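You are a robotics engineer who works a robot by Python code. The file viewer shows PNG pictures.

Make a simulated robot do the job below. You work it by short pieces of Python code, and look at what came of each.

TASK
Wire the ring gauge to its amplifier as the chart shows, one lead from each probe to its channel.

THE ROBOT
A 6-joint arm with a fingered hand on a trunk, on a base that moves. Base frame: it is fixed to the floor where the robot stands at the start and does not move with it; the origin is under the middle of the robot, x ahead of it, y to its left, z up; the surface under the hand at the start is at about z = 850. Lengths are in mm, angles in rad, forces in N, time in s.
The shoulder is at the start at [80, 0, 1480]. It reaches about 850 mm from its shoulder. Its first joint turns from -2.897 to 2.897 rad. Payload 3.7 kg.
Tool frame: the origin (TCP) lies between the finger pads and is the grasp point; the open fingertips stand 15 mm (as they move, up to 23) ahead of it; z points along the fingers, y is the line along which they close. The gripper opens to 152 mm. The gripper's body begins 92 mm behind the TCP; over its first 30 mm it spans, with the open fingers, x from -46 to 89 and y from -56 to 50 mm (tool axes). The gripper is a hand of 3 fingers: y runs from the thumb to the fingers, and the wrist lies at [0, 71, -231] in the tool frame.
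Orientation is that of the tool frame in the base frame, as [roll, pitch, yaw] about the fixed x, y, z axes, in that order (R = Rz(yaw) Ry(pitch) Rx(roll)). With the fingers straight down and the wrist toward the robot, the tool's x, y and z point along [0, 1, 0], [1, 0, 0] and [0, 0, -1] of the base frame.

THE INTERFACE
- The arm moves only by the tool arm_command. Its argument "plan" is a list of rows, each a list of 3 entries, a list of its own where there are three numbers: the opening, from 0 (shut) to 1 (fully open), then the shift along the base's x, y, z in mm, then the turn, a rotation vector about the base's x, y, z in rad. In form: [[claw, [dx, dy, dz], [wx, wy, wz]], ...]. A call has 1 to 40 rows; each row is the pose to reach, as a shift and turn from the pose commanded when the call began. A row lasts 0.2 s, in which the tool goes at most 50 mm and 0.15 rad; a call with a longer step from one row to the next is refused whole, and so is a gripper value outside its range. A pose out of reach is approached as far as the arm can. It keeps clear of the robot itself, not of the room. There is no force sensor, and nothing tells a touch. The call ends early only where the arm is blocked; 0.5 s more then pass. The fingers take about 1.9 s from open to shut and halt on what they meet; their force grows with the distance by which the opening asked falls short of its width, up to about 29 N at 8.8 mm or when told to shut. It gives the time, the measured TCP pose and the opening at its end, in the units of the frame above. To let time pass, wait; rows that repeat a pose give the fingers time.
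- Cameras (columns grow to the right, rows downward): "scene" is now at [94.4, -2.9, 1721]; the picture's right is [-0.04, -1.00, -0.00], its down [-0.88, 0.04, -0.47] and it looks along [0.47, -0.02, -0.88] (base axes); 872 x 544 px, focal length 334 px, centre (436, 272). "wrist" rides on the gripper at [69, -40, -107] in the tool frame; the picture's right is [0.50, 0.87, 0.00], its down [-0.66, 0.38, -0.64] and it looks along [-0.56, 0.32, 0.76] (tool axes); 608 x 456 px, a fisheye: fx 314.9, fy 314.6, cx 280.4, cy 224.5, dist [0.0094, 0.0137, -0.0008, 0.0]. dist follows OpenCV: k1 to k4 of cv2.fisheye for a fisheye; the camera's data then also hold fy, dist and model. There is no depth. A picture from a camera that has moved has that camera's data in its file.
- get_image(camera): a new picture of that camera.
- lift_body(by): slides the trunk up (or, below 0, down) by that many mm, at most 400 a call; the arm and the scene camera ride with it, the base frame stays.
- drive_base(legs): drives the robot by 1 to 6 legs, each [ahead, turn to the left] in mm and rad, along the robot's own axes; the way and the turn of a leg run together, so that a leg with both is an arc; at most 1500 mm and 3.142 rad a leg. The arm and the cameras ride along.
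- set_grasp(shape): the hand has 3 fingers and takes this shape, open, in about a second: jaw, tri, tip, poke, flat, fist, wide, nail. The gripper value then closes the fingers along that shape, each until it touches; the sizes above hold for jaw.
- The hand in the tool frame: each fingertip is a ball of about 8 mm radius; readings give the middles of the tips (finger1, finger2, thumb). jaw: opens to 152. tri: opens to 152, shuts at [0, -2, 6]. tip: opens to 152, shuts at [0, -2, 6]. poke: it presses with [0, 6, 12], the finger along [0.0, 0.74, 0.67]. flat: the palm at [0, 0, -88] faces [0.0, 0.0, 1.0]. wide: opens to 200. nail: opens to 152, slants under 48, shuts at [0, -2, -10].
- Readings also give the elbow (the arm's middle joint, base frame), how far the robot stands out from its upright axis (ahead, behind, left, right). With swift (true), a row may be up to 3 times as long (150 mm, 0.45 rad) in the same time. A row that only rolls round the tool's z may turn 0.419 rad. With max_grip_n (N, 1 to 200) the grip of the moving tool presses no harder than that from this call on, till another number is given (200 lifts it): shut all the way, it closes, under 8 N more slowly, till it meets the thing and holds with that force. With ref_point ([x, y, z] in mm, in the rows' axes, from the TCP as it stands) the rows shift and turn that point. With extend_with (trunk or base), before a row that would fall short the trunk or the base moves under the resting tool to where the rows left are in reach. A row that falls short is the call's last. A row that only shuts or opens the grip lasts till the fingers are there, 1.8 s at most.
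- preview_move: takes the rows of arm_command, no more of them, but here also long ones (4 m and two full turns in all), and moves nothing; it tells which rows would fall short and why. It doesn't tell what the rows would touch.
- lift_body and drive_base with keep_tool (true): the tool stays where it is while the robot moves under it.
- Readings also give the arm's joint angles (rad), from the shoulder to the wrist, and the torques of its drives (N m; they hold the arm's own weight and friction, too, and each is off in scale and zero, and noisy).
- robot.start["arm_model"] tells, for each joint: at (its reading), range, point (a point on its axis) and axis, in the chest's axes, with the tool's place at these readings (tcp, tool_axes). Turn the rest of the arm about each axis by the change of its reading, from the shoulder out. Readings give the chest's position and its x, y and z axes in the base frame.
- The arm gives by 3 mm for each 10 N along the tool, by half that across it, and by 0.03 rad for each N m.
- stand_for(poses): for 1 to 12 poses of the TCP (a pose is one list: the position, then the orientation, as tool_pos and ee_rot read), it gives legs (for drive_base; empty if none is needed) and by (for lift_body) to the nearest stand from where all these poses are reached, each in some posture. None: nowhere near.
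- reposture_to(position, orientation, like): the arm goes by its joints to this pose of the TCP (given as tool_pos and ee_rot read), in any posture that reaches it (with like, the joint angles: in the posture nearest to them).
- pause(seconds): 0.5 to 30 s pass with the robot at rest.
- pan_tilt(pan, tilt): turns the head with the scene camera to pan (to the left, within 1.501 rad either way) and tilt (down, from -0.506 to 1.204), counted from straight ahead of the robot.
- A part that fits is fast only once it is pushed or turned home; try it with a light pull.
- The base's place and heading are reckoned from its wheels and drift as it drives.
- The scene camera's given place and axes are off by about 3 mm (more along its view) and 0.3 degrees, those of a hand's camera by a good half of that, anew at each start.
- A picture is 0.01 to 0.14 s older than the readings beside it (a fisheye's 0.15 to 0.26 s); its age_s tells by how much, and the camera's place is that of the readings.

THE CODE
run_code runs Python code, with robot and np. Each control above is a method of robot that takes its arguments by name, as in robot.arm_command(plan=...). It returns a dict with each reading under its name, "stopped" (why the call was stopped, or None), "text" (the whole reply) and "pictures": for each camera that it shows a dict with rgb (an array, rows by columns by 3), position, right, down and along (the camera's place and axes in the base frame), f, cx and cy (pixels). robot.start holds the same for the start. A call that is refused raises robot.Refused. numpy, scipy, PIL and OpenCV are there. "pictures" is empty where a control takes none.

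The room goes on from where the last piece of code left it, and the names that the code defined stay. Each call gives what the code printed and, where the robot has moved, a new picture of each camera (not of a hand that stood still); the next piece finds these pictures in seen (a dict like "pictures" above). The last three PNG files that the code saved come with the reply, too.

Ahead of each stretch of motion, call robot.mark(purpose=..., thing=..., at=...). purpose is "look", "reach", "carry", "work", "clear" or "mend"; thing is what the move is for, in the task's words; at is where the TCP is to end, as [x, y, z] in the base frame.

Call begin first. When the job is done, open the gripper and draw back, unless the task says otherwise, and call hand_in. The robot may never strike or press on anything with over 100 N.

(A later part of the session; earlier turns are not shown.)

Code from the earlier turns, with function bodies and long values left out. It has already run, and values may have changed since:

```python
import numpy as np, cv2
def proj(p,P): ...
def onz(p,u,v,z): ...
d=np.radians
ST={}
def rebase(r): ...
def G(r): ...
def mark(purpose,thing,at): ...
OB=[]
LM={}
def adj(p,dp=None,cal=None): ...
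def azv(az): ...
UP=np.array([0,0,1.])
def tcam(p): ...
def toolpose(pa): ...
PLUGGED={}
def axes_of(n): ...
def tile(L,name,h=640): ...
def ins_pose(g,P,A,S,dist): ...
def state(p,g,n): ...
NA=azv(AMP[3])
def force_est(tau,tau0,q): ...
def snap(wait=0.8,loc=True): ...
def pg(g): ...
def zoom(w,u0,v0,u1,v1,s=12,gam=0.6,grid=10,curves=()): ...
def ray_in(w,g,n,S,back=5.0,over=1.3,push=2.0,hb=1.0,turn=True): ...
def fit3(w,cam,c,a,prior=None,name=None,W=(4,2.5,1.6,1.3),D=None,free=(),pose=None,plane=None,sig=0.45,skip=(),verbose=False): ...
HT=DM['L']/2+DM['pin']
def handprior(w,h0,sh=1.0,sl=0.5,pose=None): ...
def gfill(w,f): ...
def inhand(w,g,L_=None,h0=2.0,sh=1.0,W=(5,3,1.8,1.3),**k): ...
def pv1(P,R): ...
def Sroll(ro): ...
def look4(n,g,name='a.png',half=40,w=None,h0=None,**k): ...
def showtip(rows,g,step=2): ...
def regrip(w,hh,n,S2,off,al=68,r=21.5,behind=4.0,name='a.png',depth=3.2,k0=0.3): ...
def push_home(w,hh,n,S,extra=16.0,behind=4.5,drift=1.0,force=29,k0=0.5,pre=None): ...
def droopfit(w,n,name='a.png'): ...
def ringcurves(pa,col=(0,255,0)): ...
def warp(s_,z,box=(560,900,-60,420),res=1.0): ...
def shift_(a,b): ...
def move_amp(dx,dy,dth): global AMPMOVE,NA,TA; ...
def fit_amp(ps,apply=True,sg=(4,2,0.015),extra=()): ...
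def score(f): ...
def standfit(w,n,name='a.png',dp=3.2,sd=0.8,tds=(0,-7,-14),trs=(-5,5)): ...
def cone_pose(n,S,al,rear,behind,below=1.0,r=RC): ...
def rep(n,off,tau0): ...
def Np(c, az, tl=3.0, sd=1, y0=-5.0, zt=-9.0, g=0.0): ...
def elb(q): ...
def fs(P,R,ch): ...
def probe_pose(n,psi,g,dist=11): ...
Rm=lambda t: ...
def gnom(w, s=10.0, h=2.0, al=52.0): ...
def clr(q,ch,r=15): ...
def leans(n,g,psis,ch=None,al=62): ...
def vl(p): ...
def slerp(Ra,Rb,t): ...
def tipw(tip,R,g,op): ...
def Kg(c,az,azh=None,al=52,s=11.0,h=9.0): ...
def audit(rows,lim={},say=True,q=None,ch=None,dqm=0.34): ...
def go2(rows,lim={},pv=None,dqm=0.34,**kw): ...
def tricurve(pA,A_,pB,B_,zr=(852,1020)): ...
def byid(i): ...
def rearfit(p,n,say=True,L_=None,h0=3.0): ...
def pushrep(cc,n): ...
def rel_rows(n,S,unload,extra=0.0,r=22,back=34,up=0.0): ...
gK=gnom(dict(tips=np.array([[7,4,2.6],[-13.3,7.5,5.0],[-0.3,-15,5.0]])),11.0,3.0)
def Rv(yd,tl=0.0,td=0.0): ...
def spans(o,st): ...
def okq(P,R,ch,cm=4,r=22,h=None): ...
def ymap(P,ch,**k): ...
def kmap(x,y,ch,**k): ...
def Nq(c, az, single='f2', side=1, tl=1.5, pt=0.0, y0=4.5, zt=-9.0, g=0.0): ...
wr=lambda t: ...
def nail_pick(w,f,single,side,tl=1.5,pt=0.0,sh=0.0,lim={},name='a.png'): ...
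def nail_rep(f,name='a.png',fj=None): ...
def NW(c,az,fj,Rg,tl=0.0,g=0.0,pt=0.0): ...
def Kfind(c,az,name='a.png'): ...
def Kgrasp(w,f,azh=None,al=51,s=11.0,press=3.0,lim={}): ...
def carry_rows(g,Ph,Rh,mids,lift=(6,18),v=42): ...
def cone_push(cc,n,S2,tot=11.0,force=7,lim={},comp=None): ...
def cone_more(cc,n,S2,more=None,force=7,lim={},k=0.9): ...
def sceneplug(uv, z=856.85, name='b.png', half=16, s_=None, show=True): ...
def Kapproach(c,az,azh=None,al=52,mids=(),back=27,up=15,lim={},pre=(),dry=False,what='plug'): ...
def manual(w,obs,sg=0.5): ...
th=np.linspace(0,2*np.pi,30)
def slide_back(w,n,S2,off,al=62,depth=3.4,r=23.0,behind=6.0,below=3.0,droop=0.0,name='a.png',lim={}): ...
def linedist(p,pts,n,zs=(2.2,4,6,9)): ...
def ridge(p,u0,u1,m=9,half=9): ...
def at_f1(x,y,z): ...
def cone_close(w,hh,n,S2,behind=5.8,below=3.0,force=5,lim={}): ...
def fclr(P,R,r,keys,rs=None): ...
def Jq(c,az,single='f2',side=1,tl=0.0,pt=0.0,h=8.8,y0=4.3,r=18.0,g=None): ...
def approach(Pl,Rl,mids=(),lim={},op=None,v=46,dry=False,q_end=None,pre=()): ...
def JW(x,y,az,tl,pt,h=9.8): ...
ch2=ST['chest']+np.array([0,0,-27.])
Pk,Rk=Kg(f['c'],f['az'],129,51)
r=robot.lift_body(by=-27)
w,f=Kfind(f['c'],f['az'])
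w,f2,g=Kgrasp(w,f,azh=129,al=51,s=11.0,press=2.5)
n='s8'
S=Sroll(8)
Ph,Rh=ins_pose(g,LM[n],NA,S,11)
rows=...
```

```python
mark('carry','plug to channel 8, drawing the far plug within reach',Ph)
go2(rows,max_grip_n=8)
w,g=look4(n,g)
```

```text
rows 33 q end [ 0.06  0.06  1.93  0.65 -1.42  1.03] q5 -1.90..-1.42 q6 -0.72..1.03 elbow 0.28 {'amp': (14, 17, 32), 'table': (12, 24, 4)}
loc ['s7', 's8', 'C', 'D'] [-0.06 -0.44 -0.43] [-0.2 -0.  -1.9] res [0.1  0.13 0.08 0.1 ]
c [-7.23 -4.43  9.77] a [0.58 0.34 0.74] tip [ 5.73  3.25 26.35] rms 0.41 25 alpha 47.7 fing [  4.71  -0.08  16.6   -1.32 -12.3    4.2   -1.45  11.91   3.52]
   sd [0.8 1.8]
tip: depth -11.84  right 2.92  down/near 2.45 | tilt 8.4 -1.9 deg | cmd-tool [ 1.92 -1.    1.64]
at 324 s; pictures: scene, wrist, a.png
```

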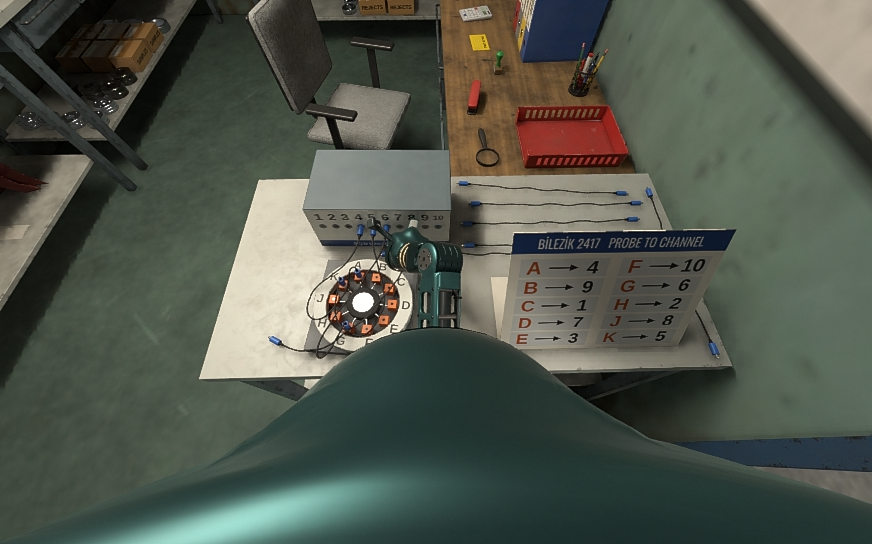

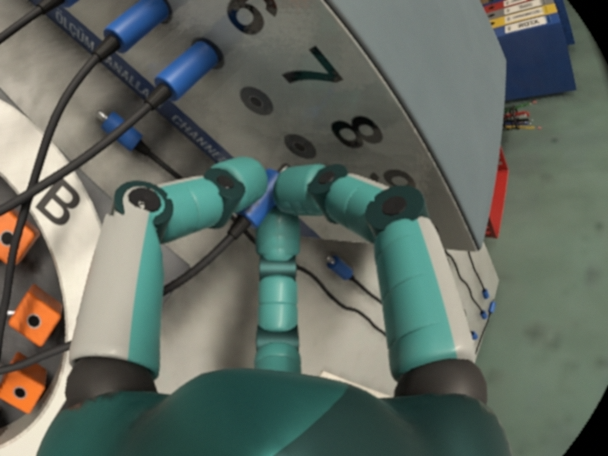

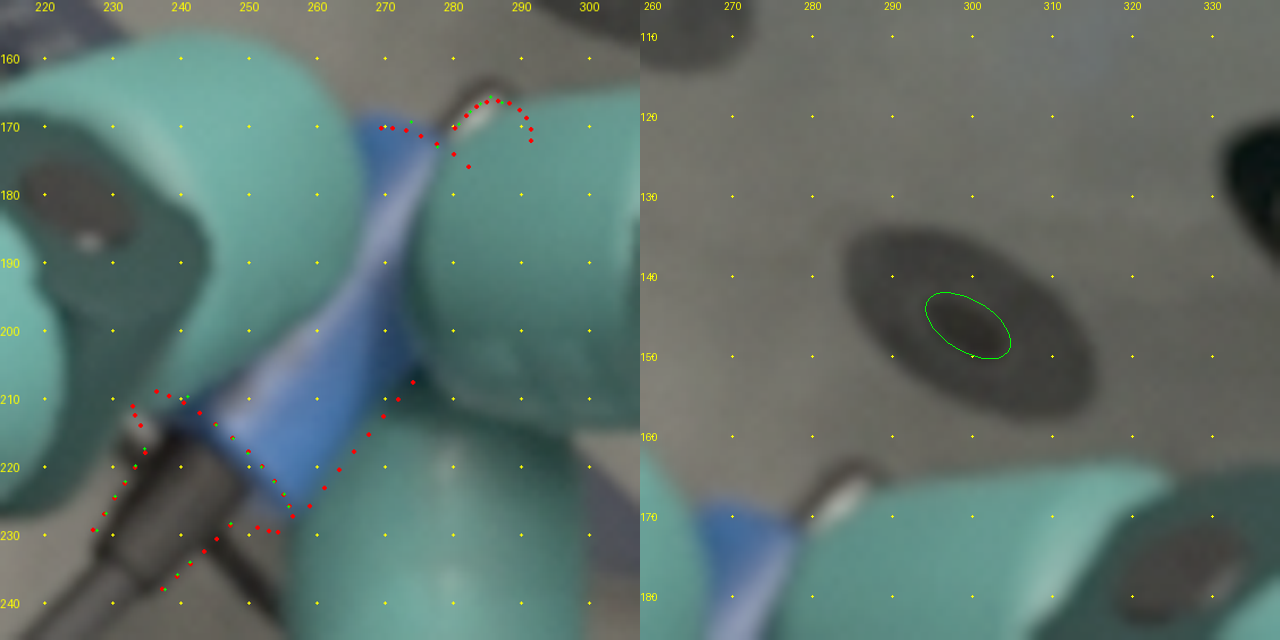

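```python
def hfit(w,g,h0,L_=None):
    o=[]; l=np.cross(g['up'],g['a'])
    for da in (-6,0,6,12):
        for dl in (-5,0,5):
            for dc in (-1.2,1.2):
                a0=g['a']+g['up']*np.tan(d(da))+l*np.tan(d(dl)); a0/=np.linalg.norm(a0)
                pr=lambda c,a:np.r_[handprior(w,h0,1.2,0.6)(c,a),(a-a0)/0.15]
                o.append(fit3(w,tcam(w),g['c']+a0*dc,a0,prior=pr,W=(4,2.5,1.6)))
    o.sort(key=score,reverse=True); print('scores',[(round(score(x),1),round(float(np.degrees(np.arcsin(x['a'][2]))))) for x in o[:6]])
    f_=inhand(w,o[0],L_,h0,1.2,W=(2,1.4)); f_['h']=h0-0.4; return f_
L_=[]; g=hfit(w,g,3.4,L_); state(w,g,n); tile(L_,'a.png')
```

```text
scores [(28.2, 43), (28.1, 44), (28.1, 44), (28.1, 44), (28.1, 44), (28.1, 43)]
c [-6.66 -4.13 10.23] a [0.64 0.34 0.69] tip [ 7.73  3.38 25.67] rms 0.3 27 alpha 43.6 fing [  5.12  -0.3   16.1   -2.26 -12.26   4.19  -1.51  11.94   3.5 ]
   sd [0.8 1.8]
tip: depth -11.13  right 2.39  down/near 0.54 | tilt 6.8 -6.3 deg | cmd-tool [ 1.92 -1.    1.64]
at 324 s; pictures: a.png
```

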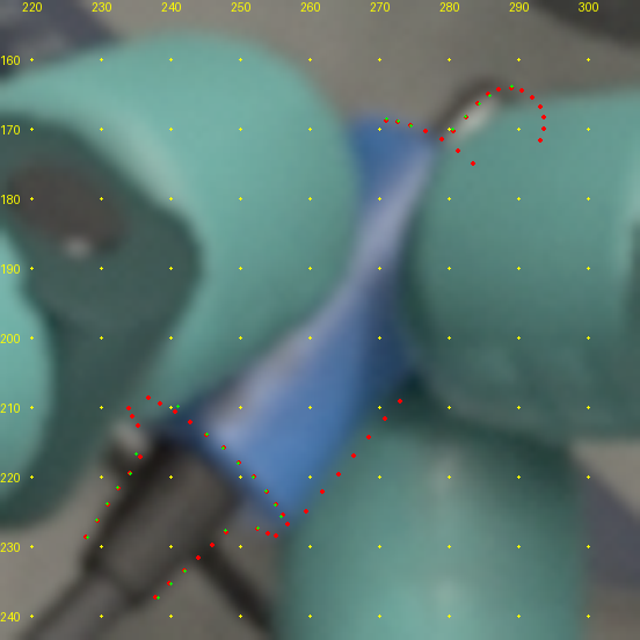

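```python
def pinned(w,g,uv,h0,L_=None,sg=0.5):
    tc=tcam(w); pr=lambda c,a:np.r_[handprior(w,h0,1.2,0.6)(c,a),(proj(tc,c+a*(HT-2.55))-np.array(uv))/sg*2]
    f_=gfill(w,fit3(w,tc,g['c'],g['a'],prior=pr,W=(4,2.5,1.6),name=L_,skip=('pin','ball'))); pg(f_); f_['h']=h0-0.4; print('ball px',proj(tc,f_['c']+f_['a']*(HT-2.55))); return f_
L_=[]; g2=pinned(w,g,(285.2,167.6),3.4,L_); state(w,g2,n)
b_=g2['c']+g2['a']*(HT-2.55); u=proj(tcam(w),b_); rr=2.55*315/np.linalg.norm(b_-np.asarray(tcam(w)['position']))
L_.append(zoom(w,268,152,300,184,s=20,gam=0.7,grid=5,curves=[([u+rr*np.array([np.cos(t),np.sin(t)]) for t in th],(255,0,0))])); tile(L_,'a.png')
```

```text
c [-7.13 -4.86 10.89] a [0.64 0.29 0.71] tip [ 7.18  1.7  26.82] rms 0.5 31 alpha 45.3 fing [  4.62  -0.84  17.28  -2.78 -12.56   5.14  -1.15  11.6    4.46]
ball px [285.19 167.68]
tip: depth -10.91  right 0.99  down/near 2.10 | tilt 4.5 -4.7 deg | cmd-tool [ 1.92 -1.    1.64]
at 324 s; pictures: a.png
```

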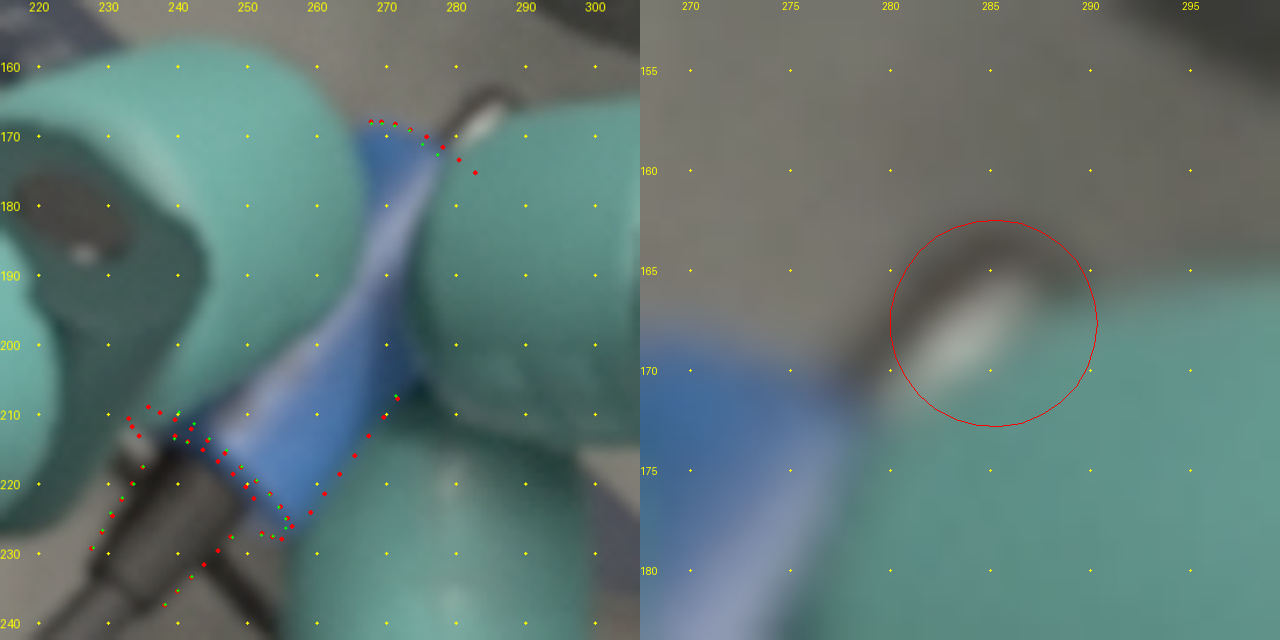

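```python
def stage1(w,g,n,S,push=5.2,over=0.8,force=9,name='a.png',lim={}):
    rows=ray_in(w,g,n,S,back=4.0,over=over,push=push); tau0=ST['r']['joint torques']; off=ST['cp']-toolpose(adj(w))[0]
    mark('work','plug into '+('channel '+n[1:] if n[0]=='s' else 'probe '+n),rows[-1][0])
    go2(rows,{**{'amp':-9,'ring':-7,'plugs':0},**lim},pv=False,max_grip_n=force)
    w=snap(wait=0.6); tp,tR=toolpose(adj(w)); L_=[]; ax,ay,nn=axes_of(n); M=np.stack([-nn,ax,ay],1)
    print('lm',[o[1] for o in OB if o[0] is w],'force',force_est(ST['r']['joint torques'],tau0,ST['q'])@M,'lag',(ST['cp']-tp-off)@M)
    h0=g.get('h',2.6)+0.8; o=[]
    for dc in (0,-1.5,-3):
        pr=lambda c,a:np.r_[handprior(w,h0,1.2,0.6)(c,a),(a-g['a'])/0.06]
        o.append(fit3(w,tcam(w),g['c']+g['a']*dc,g['a'],prior=pr,W=(4,2.5,1.5),skip=('pin','ball')))
    f_=max(o,key=score); gg=gfill(w,fit3(w,tcam(w),f_['c'],f_['a'],prior=pr,W=(2,1.4),skip=('pin','ball'),name=L_)); gg['h']=h0; pg(gg); print('slip %.1f'%((gg['c']-g['c'])@g['a'])); state(w,gg,n)
    m=proj(adj(w),LM[n]); th=np.linspace(0,2*np.pi,30)
    L_.append(zoom(w,m[0]-40,m[1]-40,m[0]+40,m[1]+40,s=6,gam=0.55,curves=[(proj(adj(w),[LM[n]+3*(ax*np.cos(t)+ay*np.sin(t)) for t in th]),(0,255,0))])); tile(L_,name,h=480)
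    return w,gg,off
g2['h']=3.4
w,gg,off=stage1(w,g2,n,S)
```

```text
ray [ 0.4  -0.38 -0.83] turn [0.6 4.7 4.5]
rows 6 q end [ 0.1   0.19  1.83  0.71 -1.57  1.01] q5 -1.59..-1.57 q6 1.01..1.03 elbow 0.55 {'amp': (-7, 18, 5)}
lm ['s7', 's10', 'C'] force [7.97 0.03 3.1 ] lag [ 2.55 -0.98  1.04]
c [-7.63 -4.54  9.29] a [0.64 0.29 0.71] tip [ 6.79  1.85 25.2 ] rms 0.65 21 alpha 45.2 fing [  7.62  -0.52  17.13  -2.87 -12.17   4.85  -1.6   11.95   4.3 ]
slip -1.4
tip: depth 3.11  right 1.58  down/near -1.18 | tilt -0.5 0.2 deg | cmd-tool [ 4.53 -0.2   0.6 ]
at 327 s; pictures: scene, wrist, a.png
```

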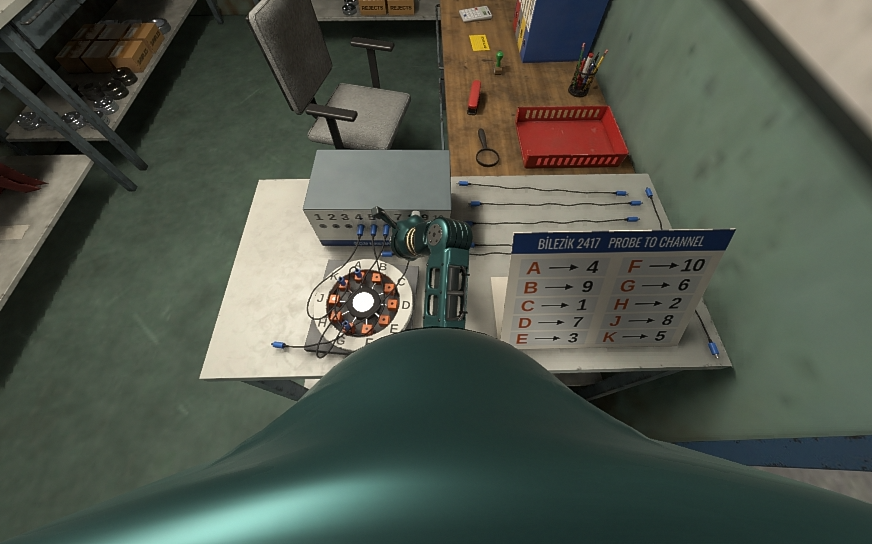

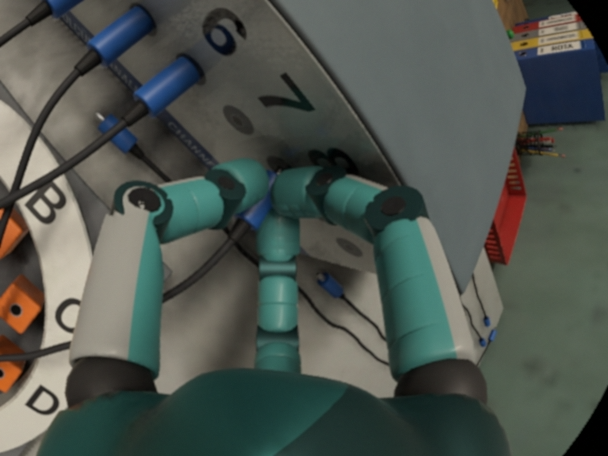

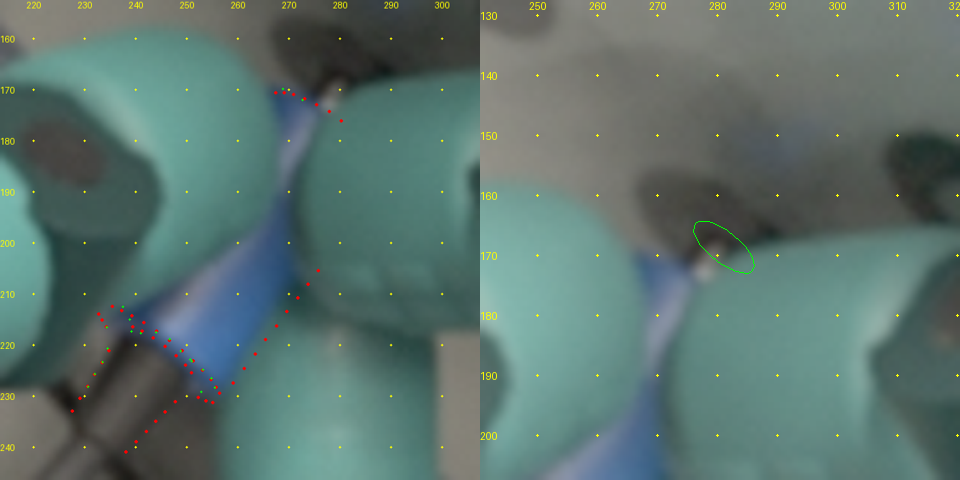

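```python
S2=Sroll(6)
w,hh=slide_back(w,n,S2,off,droop=3.5)
```

```text
rows 4 q end [ 0.1  -0.04  1.88  0.75 -1.24  0.67] q5 -1.43..-1.24 q6 0.67..0.90 elbow 0.34 {'amp': (-6, 17, 0), 'plugs': (22, 23, 2)}
s8: tip depth 3.7 right 0.1 down -0.3; tilt right -1.1 down -6.2; rms 0.42 n 47 [0.6 0.9]
cmd-tool [2.31 0.73 1.08] rear off [0.77 3.49] fingers from rear (in,right,down) [  3.89   3.2  -20.22  -9.32  19.56   9.67  -9.04 -20.96   5.67]
tips [ 16.7   9.8   5.  -19.8  11.1   6.3   0.5 -24.2   6.5]
at 328 s; pictures: scene, wrist, a.png
```

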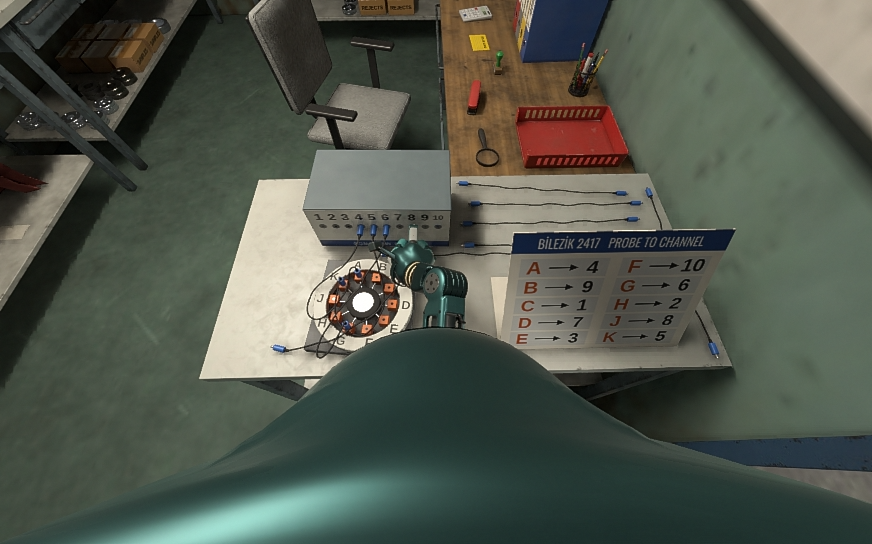

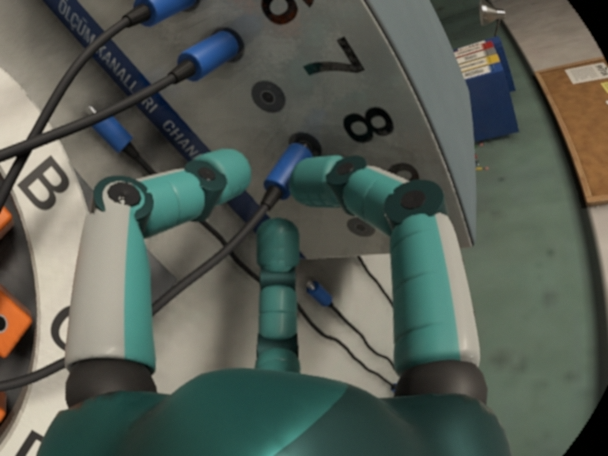

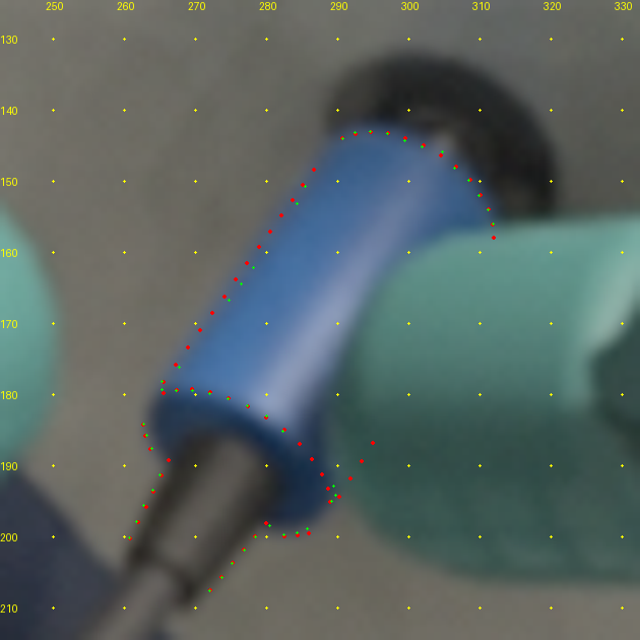

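```python
cc=cone_close(w,hh,n,S2,below=3.2)
if cc['ok']: w=cone_push(cc,n,S2,tot=13.0)
else: w=pushrep(cc,n)
```

```text
shift [ 1.84 -0.94  1.55]
rows 2 q end [ 0.09 -0.04  1.88  0.74 -1.24  0.67] q5 -1.24..-1.24 q6 0.67..0.67 elbow 0.34 {'amp': (17, 17, 0), 'plugs': (29, 23, 0)}
closed r [14.1  10.19 10.6 ] z [6.2 5.8 6.2]
rows 4 q end [ 0.09 -0.    1.87  0.74 -1.25  0.69] q5 -1.25..-1.25 q6 0.68..0.69 elbow 0.35 {'amp': (5, 17, 3), 'plugs': (26, 23, 3)}
force [13.98 -2.69 -0.22] lag [ 7.01  0.4  -1.74] 
fingers from home rear [  4.65   1.31 -12.69  -4.55   8.33   2.84  -4.25  -9.83   1.37] pair [-4.4  -0.75  2.1 ] r [12.43 10.19 10.6 ]
at 331 s; pictures: scene, wrist, a.png
```

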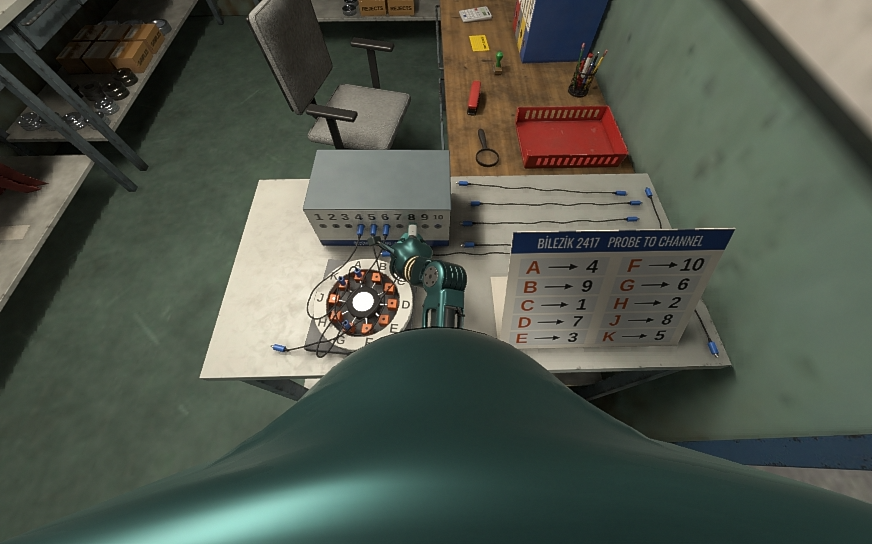

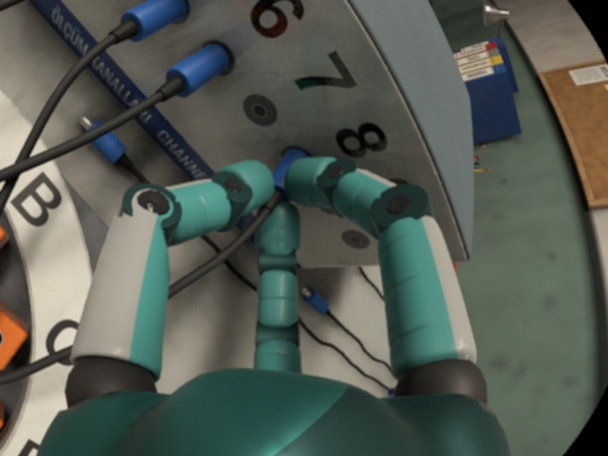

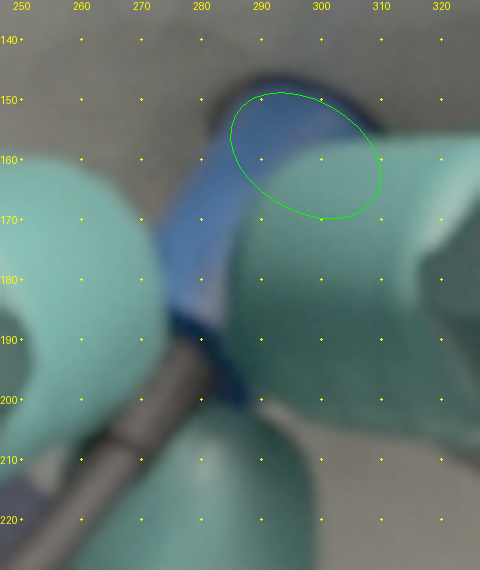

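```python
PLUGGED['s8']=(LM['s8'].copy(),-NA.copy())
c,az,s_=sceneplug((279,349)); zoom(s_,250,215,440,385,s=6,gam=0.9,grid=20,curves=[(proj(s_,[c,c+azv(d(az))*45]),(255,0,0))]).save('b.png')
for az_ in (az-8,az,az+8):
    P,R=Kg(c,az_); q=okq(P,R,ST['chest'],cm=-50); print(round(az_),None if q is None else (np.round(q,2),clr(q,ST['chest'],22)))
leans('J',gK,(-60,-75,-90,-105))
```

```text
scene plug [391.9 431.3 856.9] az 71
63 (array([-0.68, -0.03,  1.73,  0.74, -1.54,  0.37]), {'gauge': (-6, 29), 'table': (13, 29)})
71 (array([-0.63,  0.03,  1.67,  0.76, -1.66,  0.22]), {'gauge': (-2, 29), 'table': (13, 29), 'ring': (19, 31)})
79 (array([-0.59,  0.09,  1.59,  0.76, -1.77,  0.09]), {'gauge': (3, 29), 'table': (13, 29), 'ring': (14, 31)})
-60 [-0.11  0.27  1.48  1.12 -1.45  2.45] {'ring': (1, 17), 'plugs': (3, 19)} || [-0.19  0.24  1.67  0.93 -1.47  2.55] {'ring': (16, 17), 'plugs': (10, 18)}
-75 [-0.11  0.12  1.69  1.02 -1.25  2.62] {'ring': (1, 17), 'plugs': (11, 23)} || [-0.22  0.13  1.83  0.79 -1.3   2.76] {'ring': (16, 17), 'plugs': (18, 18)}
-90 [-0.15 -0.02  1.85  0.86 -1.03  2.84] {'ring': (1, 17), 'plugs': (7, 23)} || --
-105 -- || [-0.39 -0.05  2.05  0.24 -1.   -2.9 ] {'ring': (16, 17), 'plugs': (14, 23)}
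at 331 s; pictures: b.png
```

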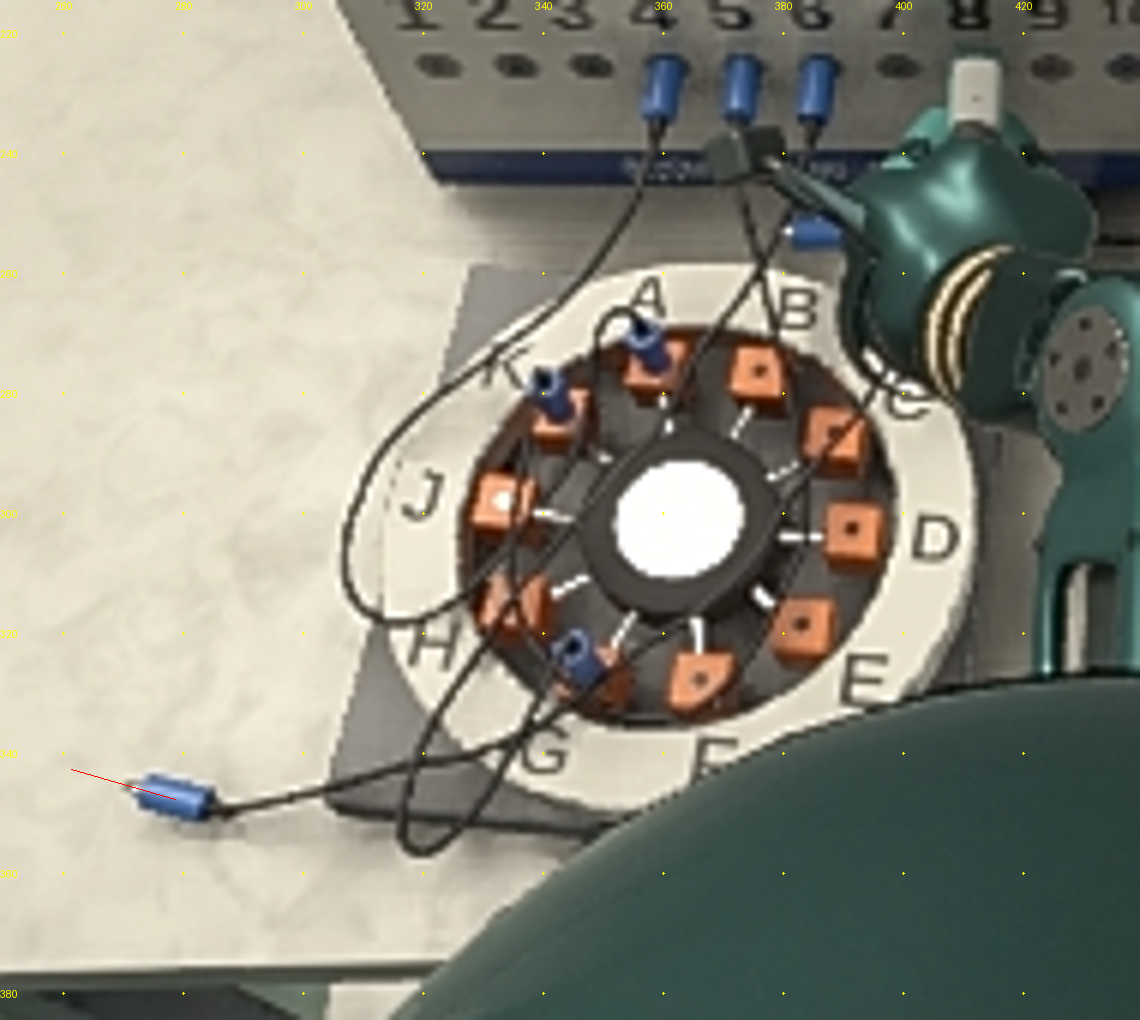

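```python
pre=rel_rows(n,S2,7.0,r=23,back=34,up=8)
w,f=Kapproach((391,431),75,azh=79,al=49,mids=[(0.15,(540,140,1030),G(22)),(0.6,(455,310,1030),G(22)),(0.92,(392,410,955),G(22))],pre=pre,back=20,up=18,what='plug for probe J')
```

```text
rows 5 q end [ 0.1  -0.11  2.07  0.73 -1.33  0.74] q5 -1.33..-1.25 q6 0.69..0.74 elbow 0.27 {'amp': (8, 17, 1), 'plugs': (-2, 27, 0)}
rows 15 q end [-0.58  0.08  1.75  0.76 -1.92  0.2 ] q5 -1.92..-1.35 q6 0.20..0.72 elbow 0.15 {'gauge': (27, 29, 14), 'ring': (18, 29, 14)}
{'c': array([390.57, 431.71, 856.85]), 'a': array([ 0.29,  0.96, -0.  ]), 'n': 50, 'inl': 45.50951891171776, 'rms': 0.26, 'az': 72.89060676611113, 'sd': array([0.2, 0.5])} cmd-tool [ 1.73 -1.41  0.  ]
at 336 s; pictures: scene, wrist, a.png
```

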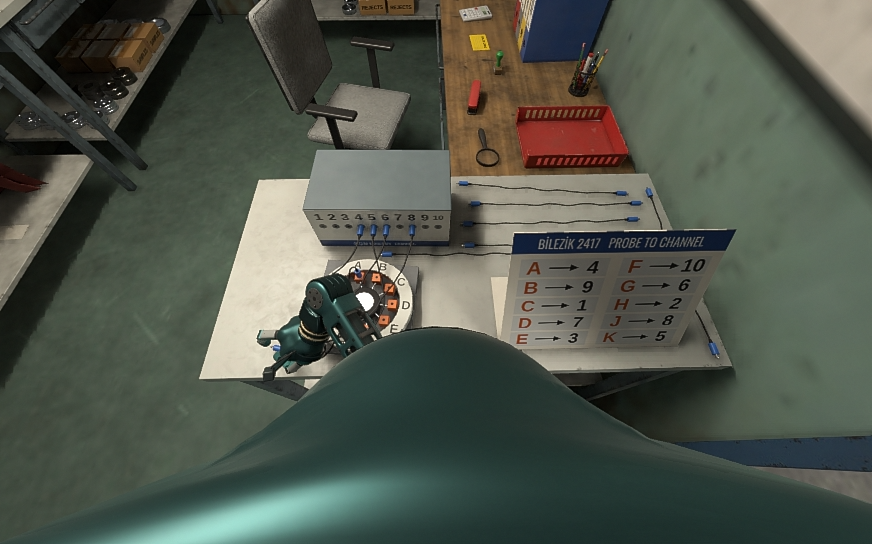

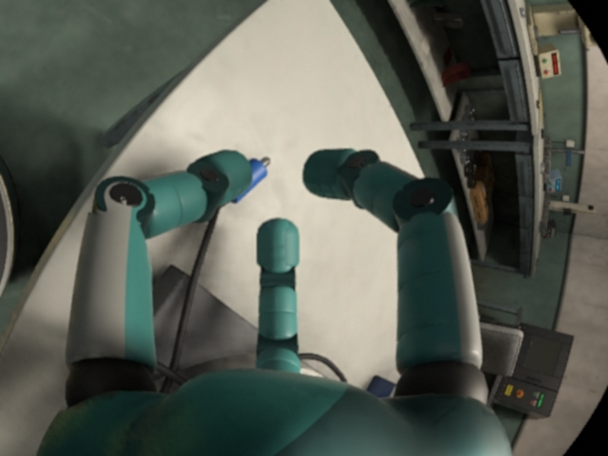

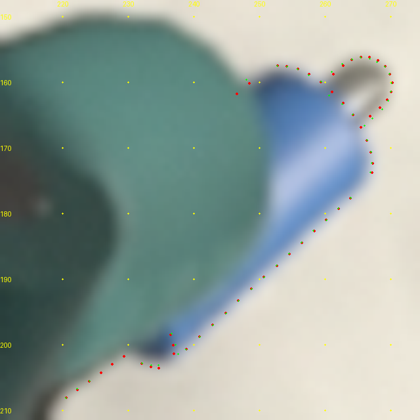

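```python
print('corner',onz(adj(w),170,266,871),onz(adj(w),250,325,871))
for azh,al in ((77,49),(79,49),(79,47),(81,48)):
    P,R=Kg(f['c'],f['az'],azh,al,10.5); q=okq(P-UP*4,R,ST['chest'],cm=-50); print(azh,al,np.round(q,2),clr(q,ST['chest'],15),clr(okq(P,R,ST['chest'],cm=-50),ST['chest'],22))
```

```text
corner [372.36 370.19 871.  ] [434.78 362.1  871.  ]
77 49 [-0.62  0.09  1.61  0.74 -1.77  0.17] {'gauge': (3, 29), 'table': (12, 29), 'ring': (17, 31)} {'gauge': (3, 29), 'table': (16, 29), 'ring': (20, 31)}
79 49 [-0.62  0.11  1.59  0.73 -1.8   0.13] {'gauge': (4, 29), 'table': (12, 29), 'ring': (16, 31)} {'gauge': (5, 29), 'table': (16, 29), 'ring': (19, 31)}
79 47 [-0.63  0.12  1.59  0.72 -1.82  0.17] {'gauge': (5, 29), 'table': (14, 29), 'ring': (19, 31)} {'gauge': (6, 29), 'table': (17, 29), 'ring': (21, 30)}
81 48 [-0.62  0.13  1.57  0.72 -1.83  0.11] {'gauge': (6, 29), 'table': (13, 29), 'ring': (17, 32)} {'gauge': (7, 29), 'table': (16, 29), 'ring': (19, 31)}
at 336 s; pictures: none, as the robot has not moved
```

```python
w,f2,g=Kgrasp(w,f,azh=79.5,al=48,s=10.0,press=2.5,lim={'gauge':2})
n='J'; S=azv(d(-75)); Ph,Rh=ins_pose(g,LM[n],-UP,S,12)
rows=carry_rows(g,Ph,Rh,[(0.12,(410,445,915)),(0.5,(450,395,975)),(0.88,(490,312,965))],v=46)
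showtip(rows,g,2); audit(rows)
```

```text
rows 6 q end [-0.62  0.12  1.58  0.72 -1.82  0.13] q5 -1.91..-1.82 q6 0.13..0.20 elbow 0.52 {'gauge': (4, 29, 3), 'table': (13, 29, 4), 'ring': (15, 31, 5), 'plugs': (29, 33, 5)}
cmd-tool [ 1.03 -0.54 -2.04] c [390.53 432.16 856.85] az 75.3 n 30 rms 0.37 fingers [  5.04   0.52  17.91  -4.55 -13.12   3.11  -6.    12.49   4.03] s=7.6 h=3.6
0 [397. 453. 861.] [-0.62  0.12  1.6   0.73 -1.83  0.15] az 75 el 0
2 [402. 451. 889.] [-0.62  0.08  1.74  0.75 -1.84  0.29] az 69 el 0
4 [417. 442. 927.] [-0.62  0.02  1.93  0.8  -1.76  0.58] az 55 el 1
6 [433. 429. 954.] [-0.6  -0.    2.05  0.85 -1.69  0.85] az 42 el 0
8 [444. 413. 971.] [-0.57 -0.01  2.12  0.89 -1.63  1.1 ] az 30 el -4
10 [450. 397. 976.] [-0.53 -0.02  2.16  0.93 -1.56  1.34] az 21 el -11
12 [454. 381. 971.] [-0.48 -0.02  2.16  0.97 -1.51  1.55] az 12 el -21
14 [463. 362. 967.] [-0.41 -0.01  2.15  1.   -1.46  1.75] az 5 el -30
16 [474. 341. 965.] [-0.32 -0.01  2.13  1.03 -1.41  1.94] az -1 el -40
18 [484. 323. 964.] [-0.23  0.01  2.1   1.06 -1.36  2.12] az -7 el -51
20 [491. 311. 964.] [-0.16  0.02  2.05  1.09 -1.31  2.31] az -9 el -62
22 [494. 306. 941.] [-0.11  0.05  1.91  1.12 -1.27  2.45] az -11 el -75
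24 [492. 303. 914.] [-0.08  0.09  1.76  1.13 -1.25  2.54] az -13 el -87
25 [492. 302. 908.] [-0.07  0.09  1.72  1.13 -1.25  2.56] az -134 el -90
rows 26 q end [-0.07  0.09  1.72  1.13 -1.25  2.56] q5 -1.87..-1.25 q6 0.15..2.56 elbow 0.39 {'gauge': (7, 29, 0), 'table': (19, 29, 0), 'ring': (17, 18, 25), 'plugs': (17, 18, 24)}
at 337 s; pictures: scene, wrist, a.png
```

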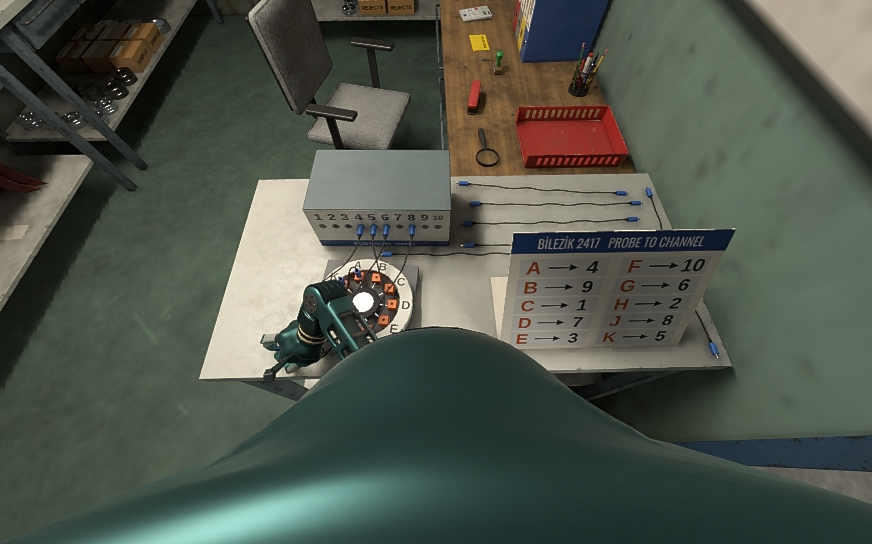

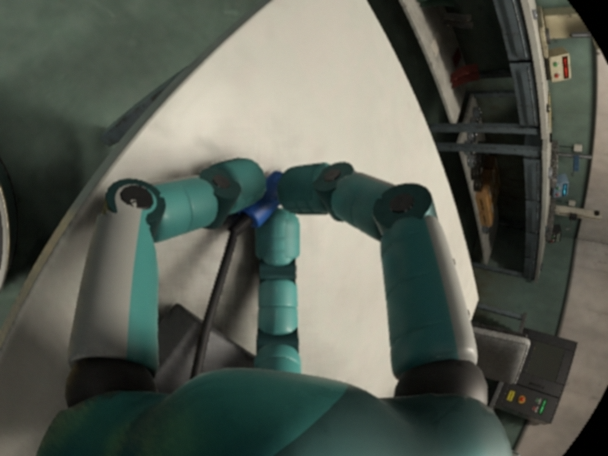

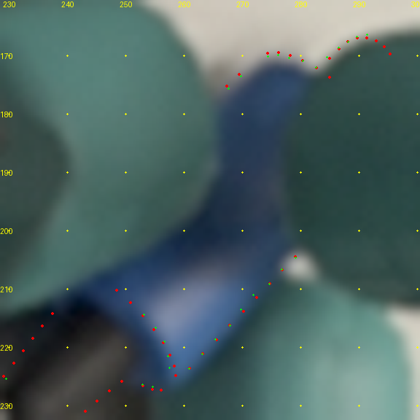

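```python
rows=carry_rows(g,Ph,Rh,[(0.12,(410,432,918)),(0.5,(452,378,975)),(0.88,(490,312,965))],v=46)
mark('carry','plug to probe J',Ph)
go2(rows,max_grip_n=8)
def look5(n,g,name='a.png',half=45,w=None):
    w=snap(wait=0.6) if w is None else w; print('lm',[o[1] for o in OB if o[0] is w]); L_=[]; gg=hfit(w,g,min(4.0,g.get('h',2.5)+0.8),L_); state(w,gg,n)
    ax,ay,nn=axes_of(n); m=proj(adj(w),LM[n]); th=np.linspace(0,2*np.pi,30)
    L_.append(zoom(w,m[0]-half,m[1]-half,m[0]+half,m[1]+half,s=7,gam=0.6,curves=[(proj(adj(w),[LM[n]+r_*(ax*np.cos(t)+ay*np.sin(t)) for t in th]),(0,255,0)) for r_ in (3,9)])); tile(L_,name,h=600); return w,gg
w,g=look5(n,g)
```

```text
rows 26 q end [-0.07  0.09  1.72  1.13 -1.25  2.56] q5 -1.87..-1.25 q6 0.15..2.56 elbow 0.35 {'gauge': (7, 29, 0), 'table': (19, 29, 0), 'ring': (17, 18, 25), 'plugs': (17, 18, 24)}
lm ['D', 'J']
scores [(33.1, 49), (32.8, 49), (32.3, 49), (32.1, 49), (32.1, 49), (32.0, 49)]
c [-6.55 -3.68 12.14] a [0.56 0.34 0.76] tip [ 5.89  4.01 29.1 ] rms 0.39 41 alpha 49.2 fing [  5.19   0.08  18.94  -5.59 -12.85   3.85  -5.4   12.71   4.66]
   sd [0.8 1. ]
tip: depth -10.43  right -2.52  down/near 1.75 | tilt -2.4 -3.2 deg | cmd-tool [2.47 0.23 0.68]
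at 343 s; pictures: scene, wrist, a.png
```

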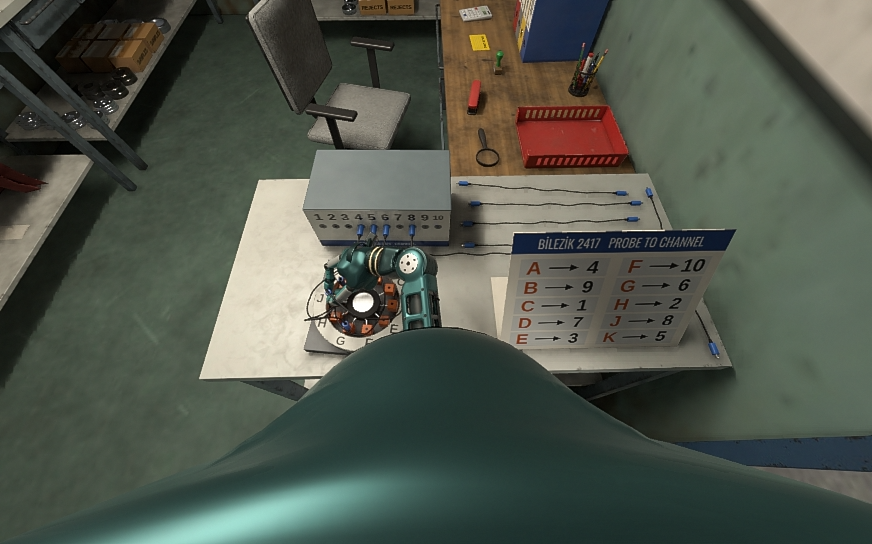

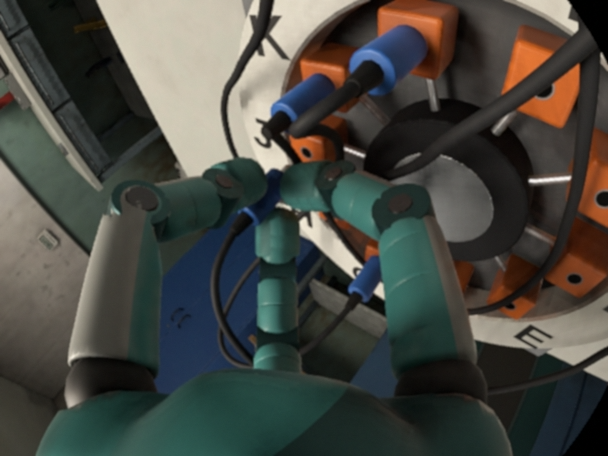

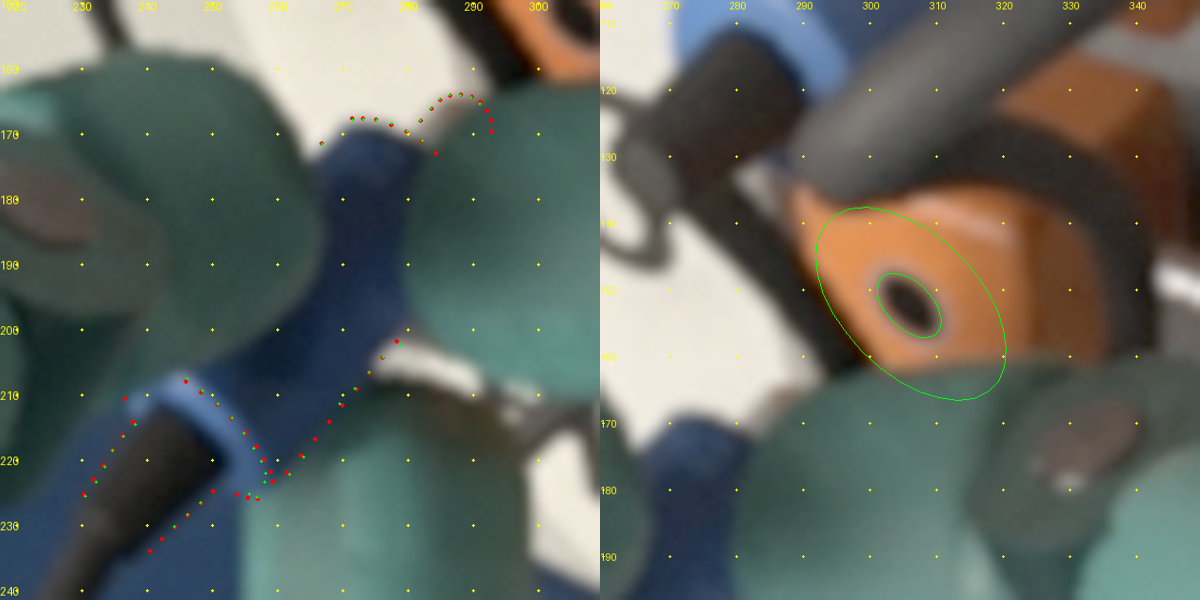

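```python
w,gg,off=stage1(w,g,n,S,push=5.8,force=10)
```

```text
ray [-0.61  0.6  -0.52] turn [-2.4  3.2  0.3]
rows 6 q end [-0.08  0.12  1.65  1.09 -1.25  2.58] q5 -1.28..-1.25 q6 2.58..2.61 elbow 0.50 {'gauge': (24, 17, 5), 'ring': (0, 17, 5), 'plugs': (8, 23, 1)}
lm ['D'] force [ 4.51  0.08 -0.16] lag [ 2.98 -0.53  1.23]
c [-7.1  -3.88 11.48] a [0.53 0.36 0.77] tip [ 4.76  4.09 28.73] rms 0.41 30 alpha 50.4 fing [ -0.69   0.07  15.78  -3.47 -12.43   5.01  -4.98  11.9    5.41]
slip -0.9
tip: depth 3.87  right -0.26  down/near 0.18 | tilt -0.9 1.9 deg | cmd-tool [ 1.23  0.76 -2.29]
at 345 s; pictures: scene, wrist, a.png
```

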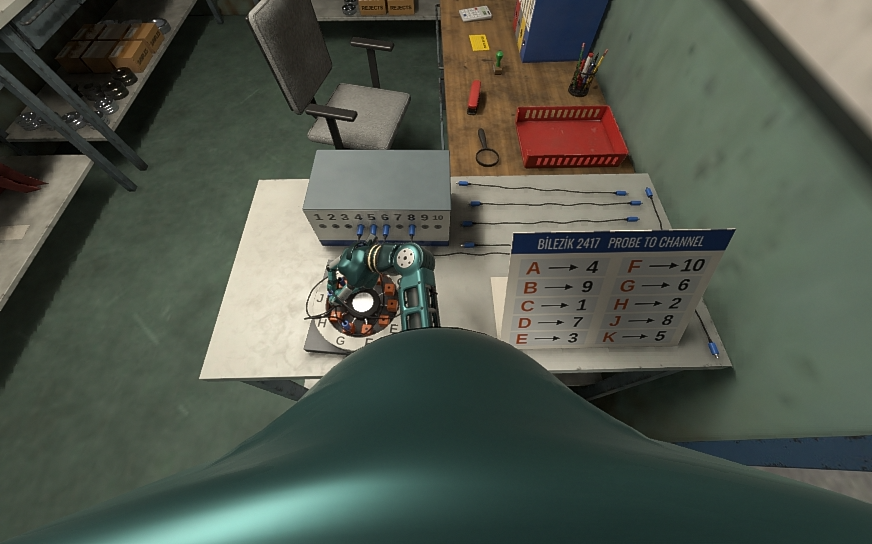

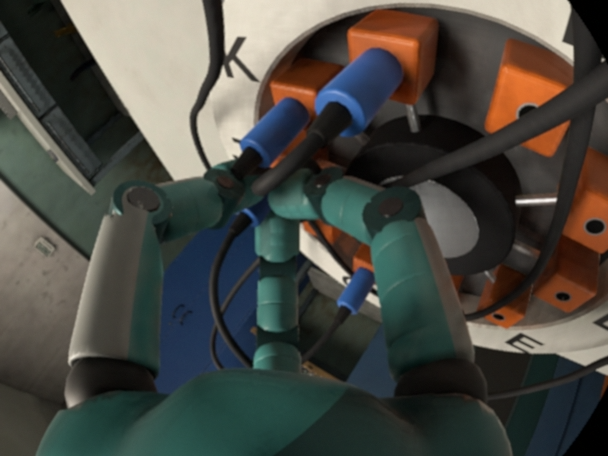

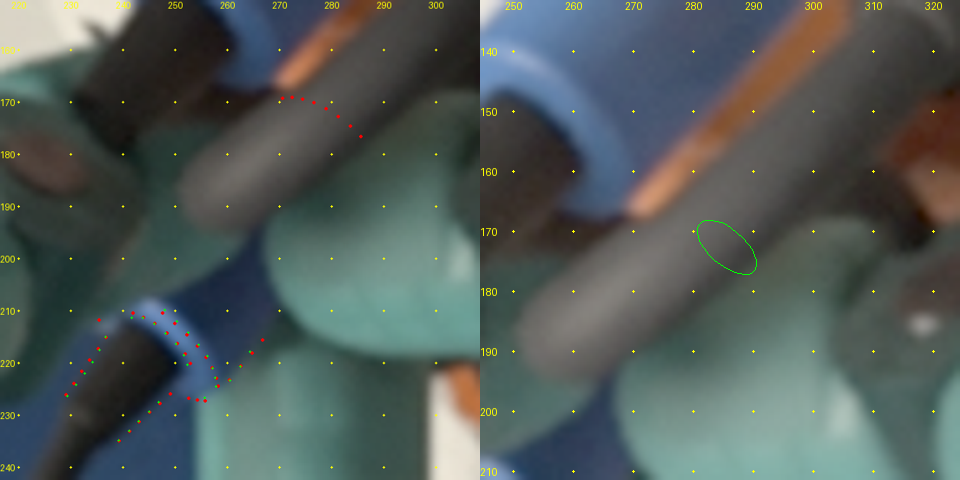

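```python
Pa,Ra=ST['cp'].copy(),ST['cR'].copy()
go2([(Pa-UP*1.3,Ra,ST['cg'])],{'ring':-7,'plugs':0},max_grip_n=10)
S2=azv(d(-75))
w,hh=slide_back(w,n,S2,off,depth=3.6,lim={'plugs':0})
```

```text
rows 1 q end [-0.08  0.13  1.64  1.09 -1.25  2.57] q5 -1.25..-1.25 q6 2.57..2.57 elbow 0.51 {'gauge': (22, 17, 0), 'ring': (-2, 17, 0), 'plugs': (9, 23, 0)}
rows 4 q end [-0.22  0.14  1.85  0.77 -1.32  2.79] q5 -1.32..-1.26 q6 2.65..2.79 elbow 0.51 {'gauge': (24, 17, 0), 'ring': (0, 17, 0), 'plugs': (11, 23, 0)}
J: tip depth 3.6 right -0.2 down -0.4; tilt right 1.7 down -3.5; rms 0.47 n 56 [0.7 1.1]
cmd-tool [ 1.22 -0.32 -0.17] rear off [-1.26  1.79] fingers from rear (in,right,down) [  7.53  24.24  -8.71  -9.68  -1.73  18.88  -9.85 -12.47 -19.35]
tips [ 21.4  13.1   6.2 -20.2  12.    6.1  -0.7 -22.6   6.1]
at 347 s; pictures: scene, wrist, a.png
```

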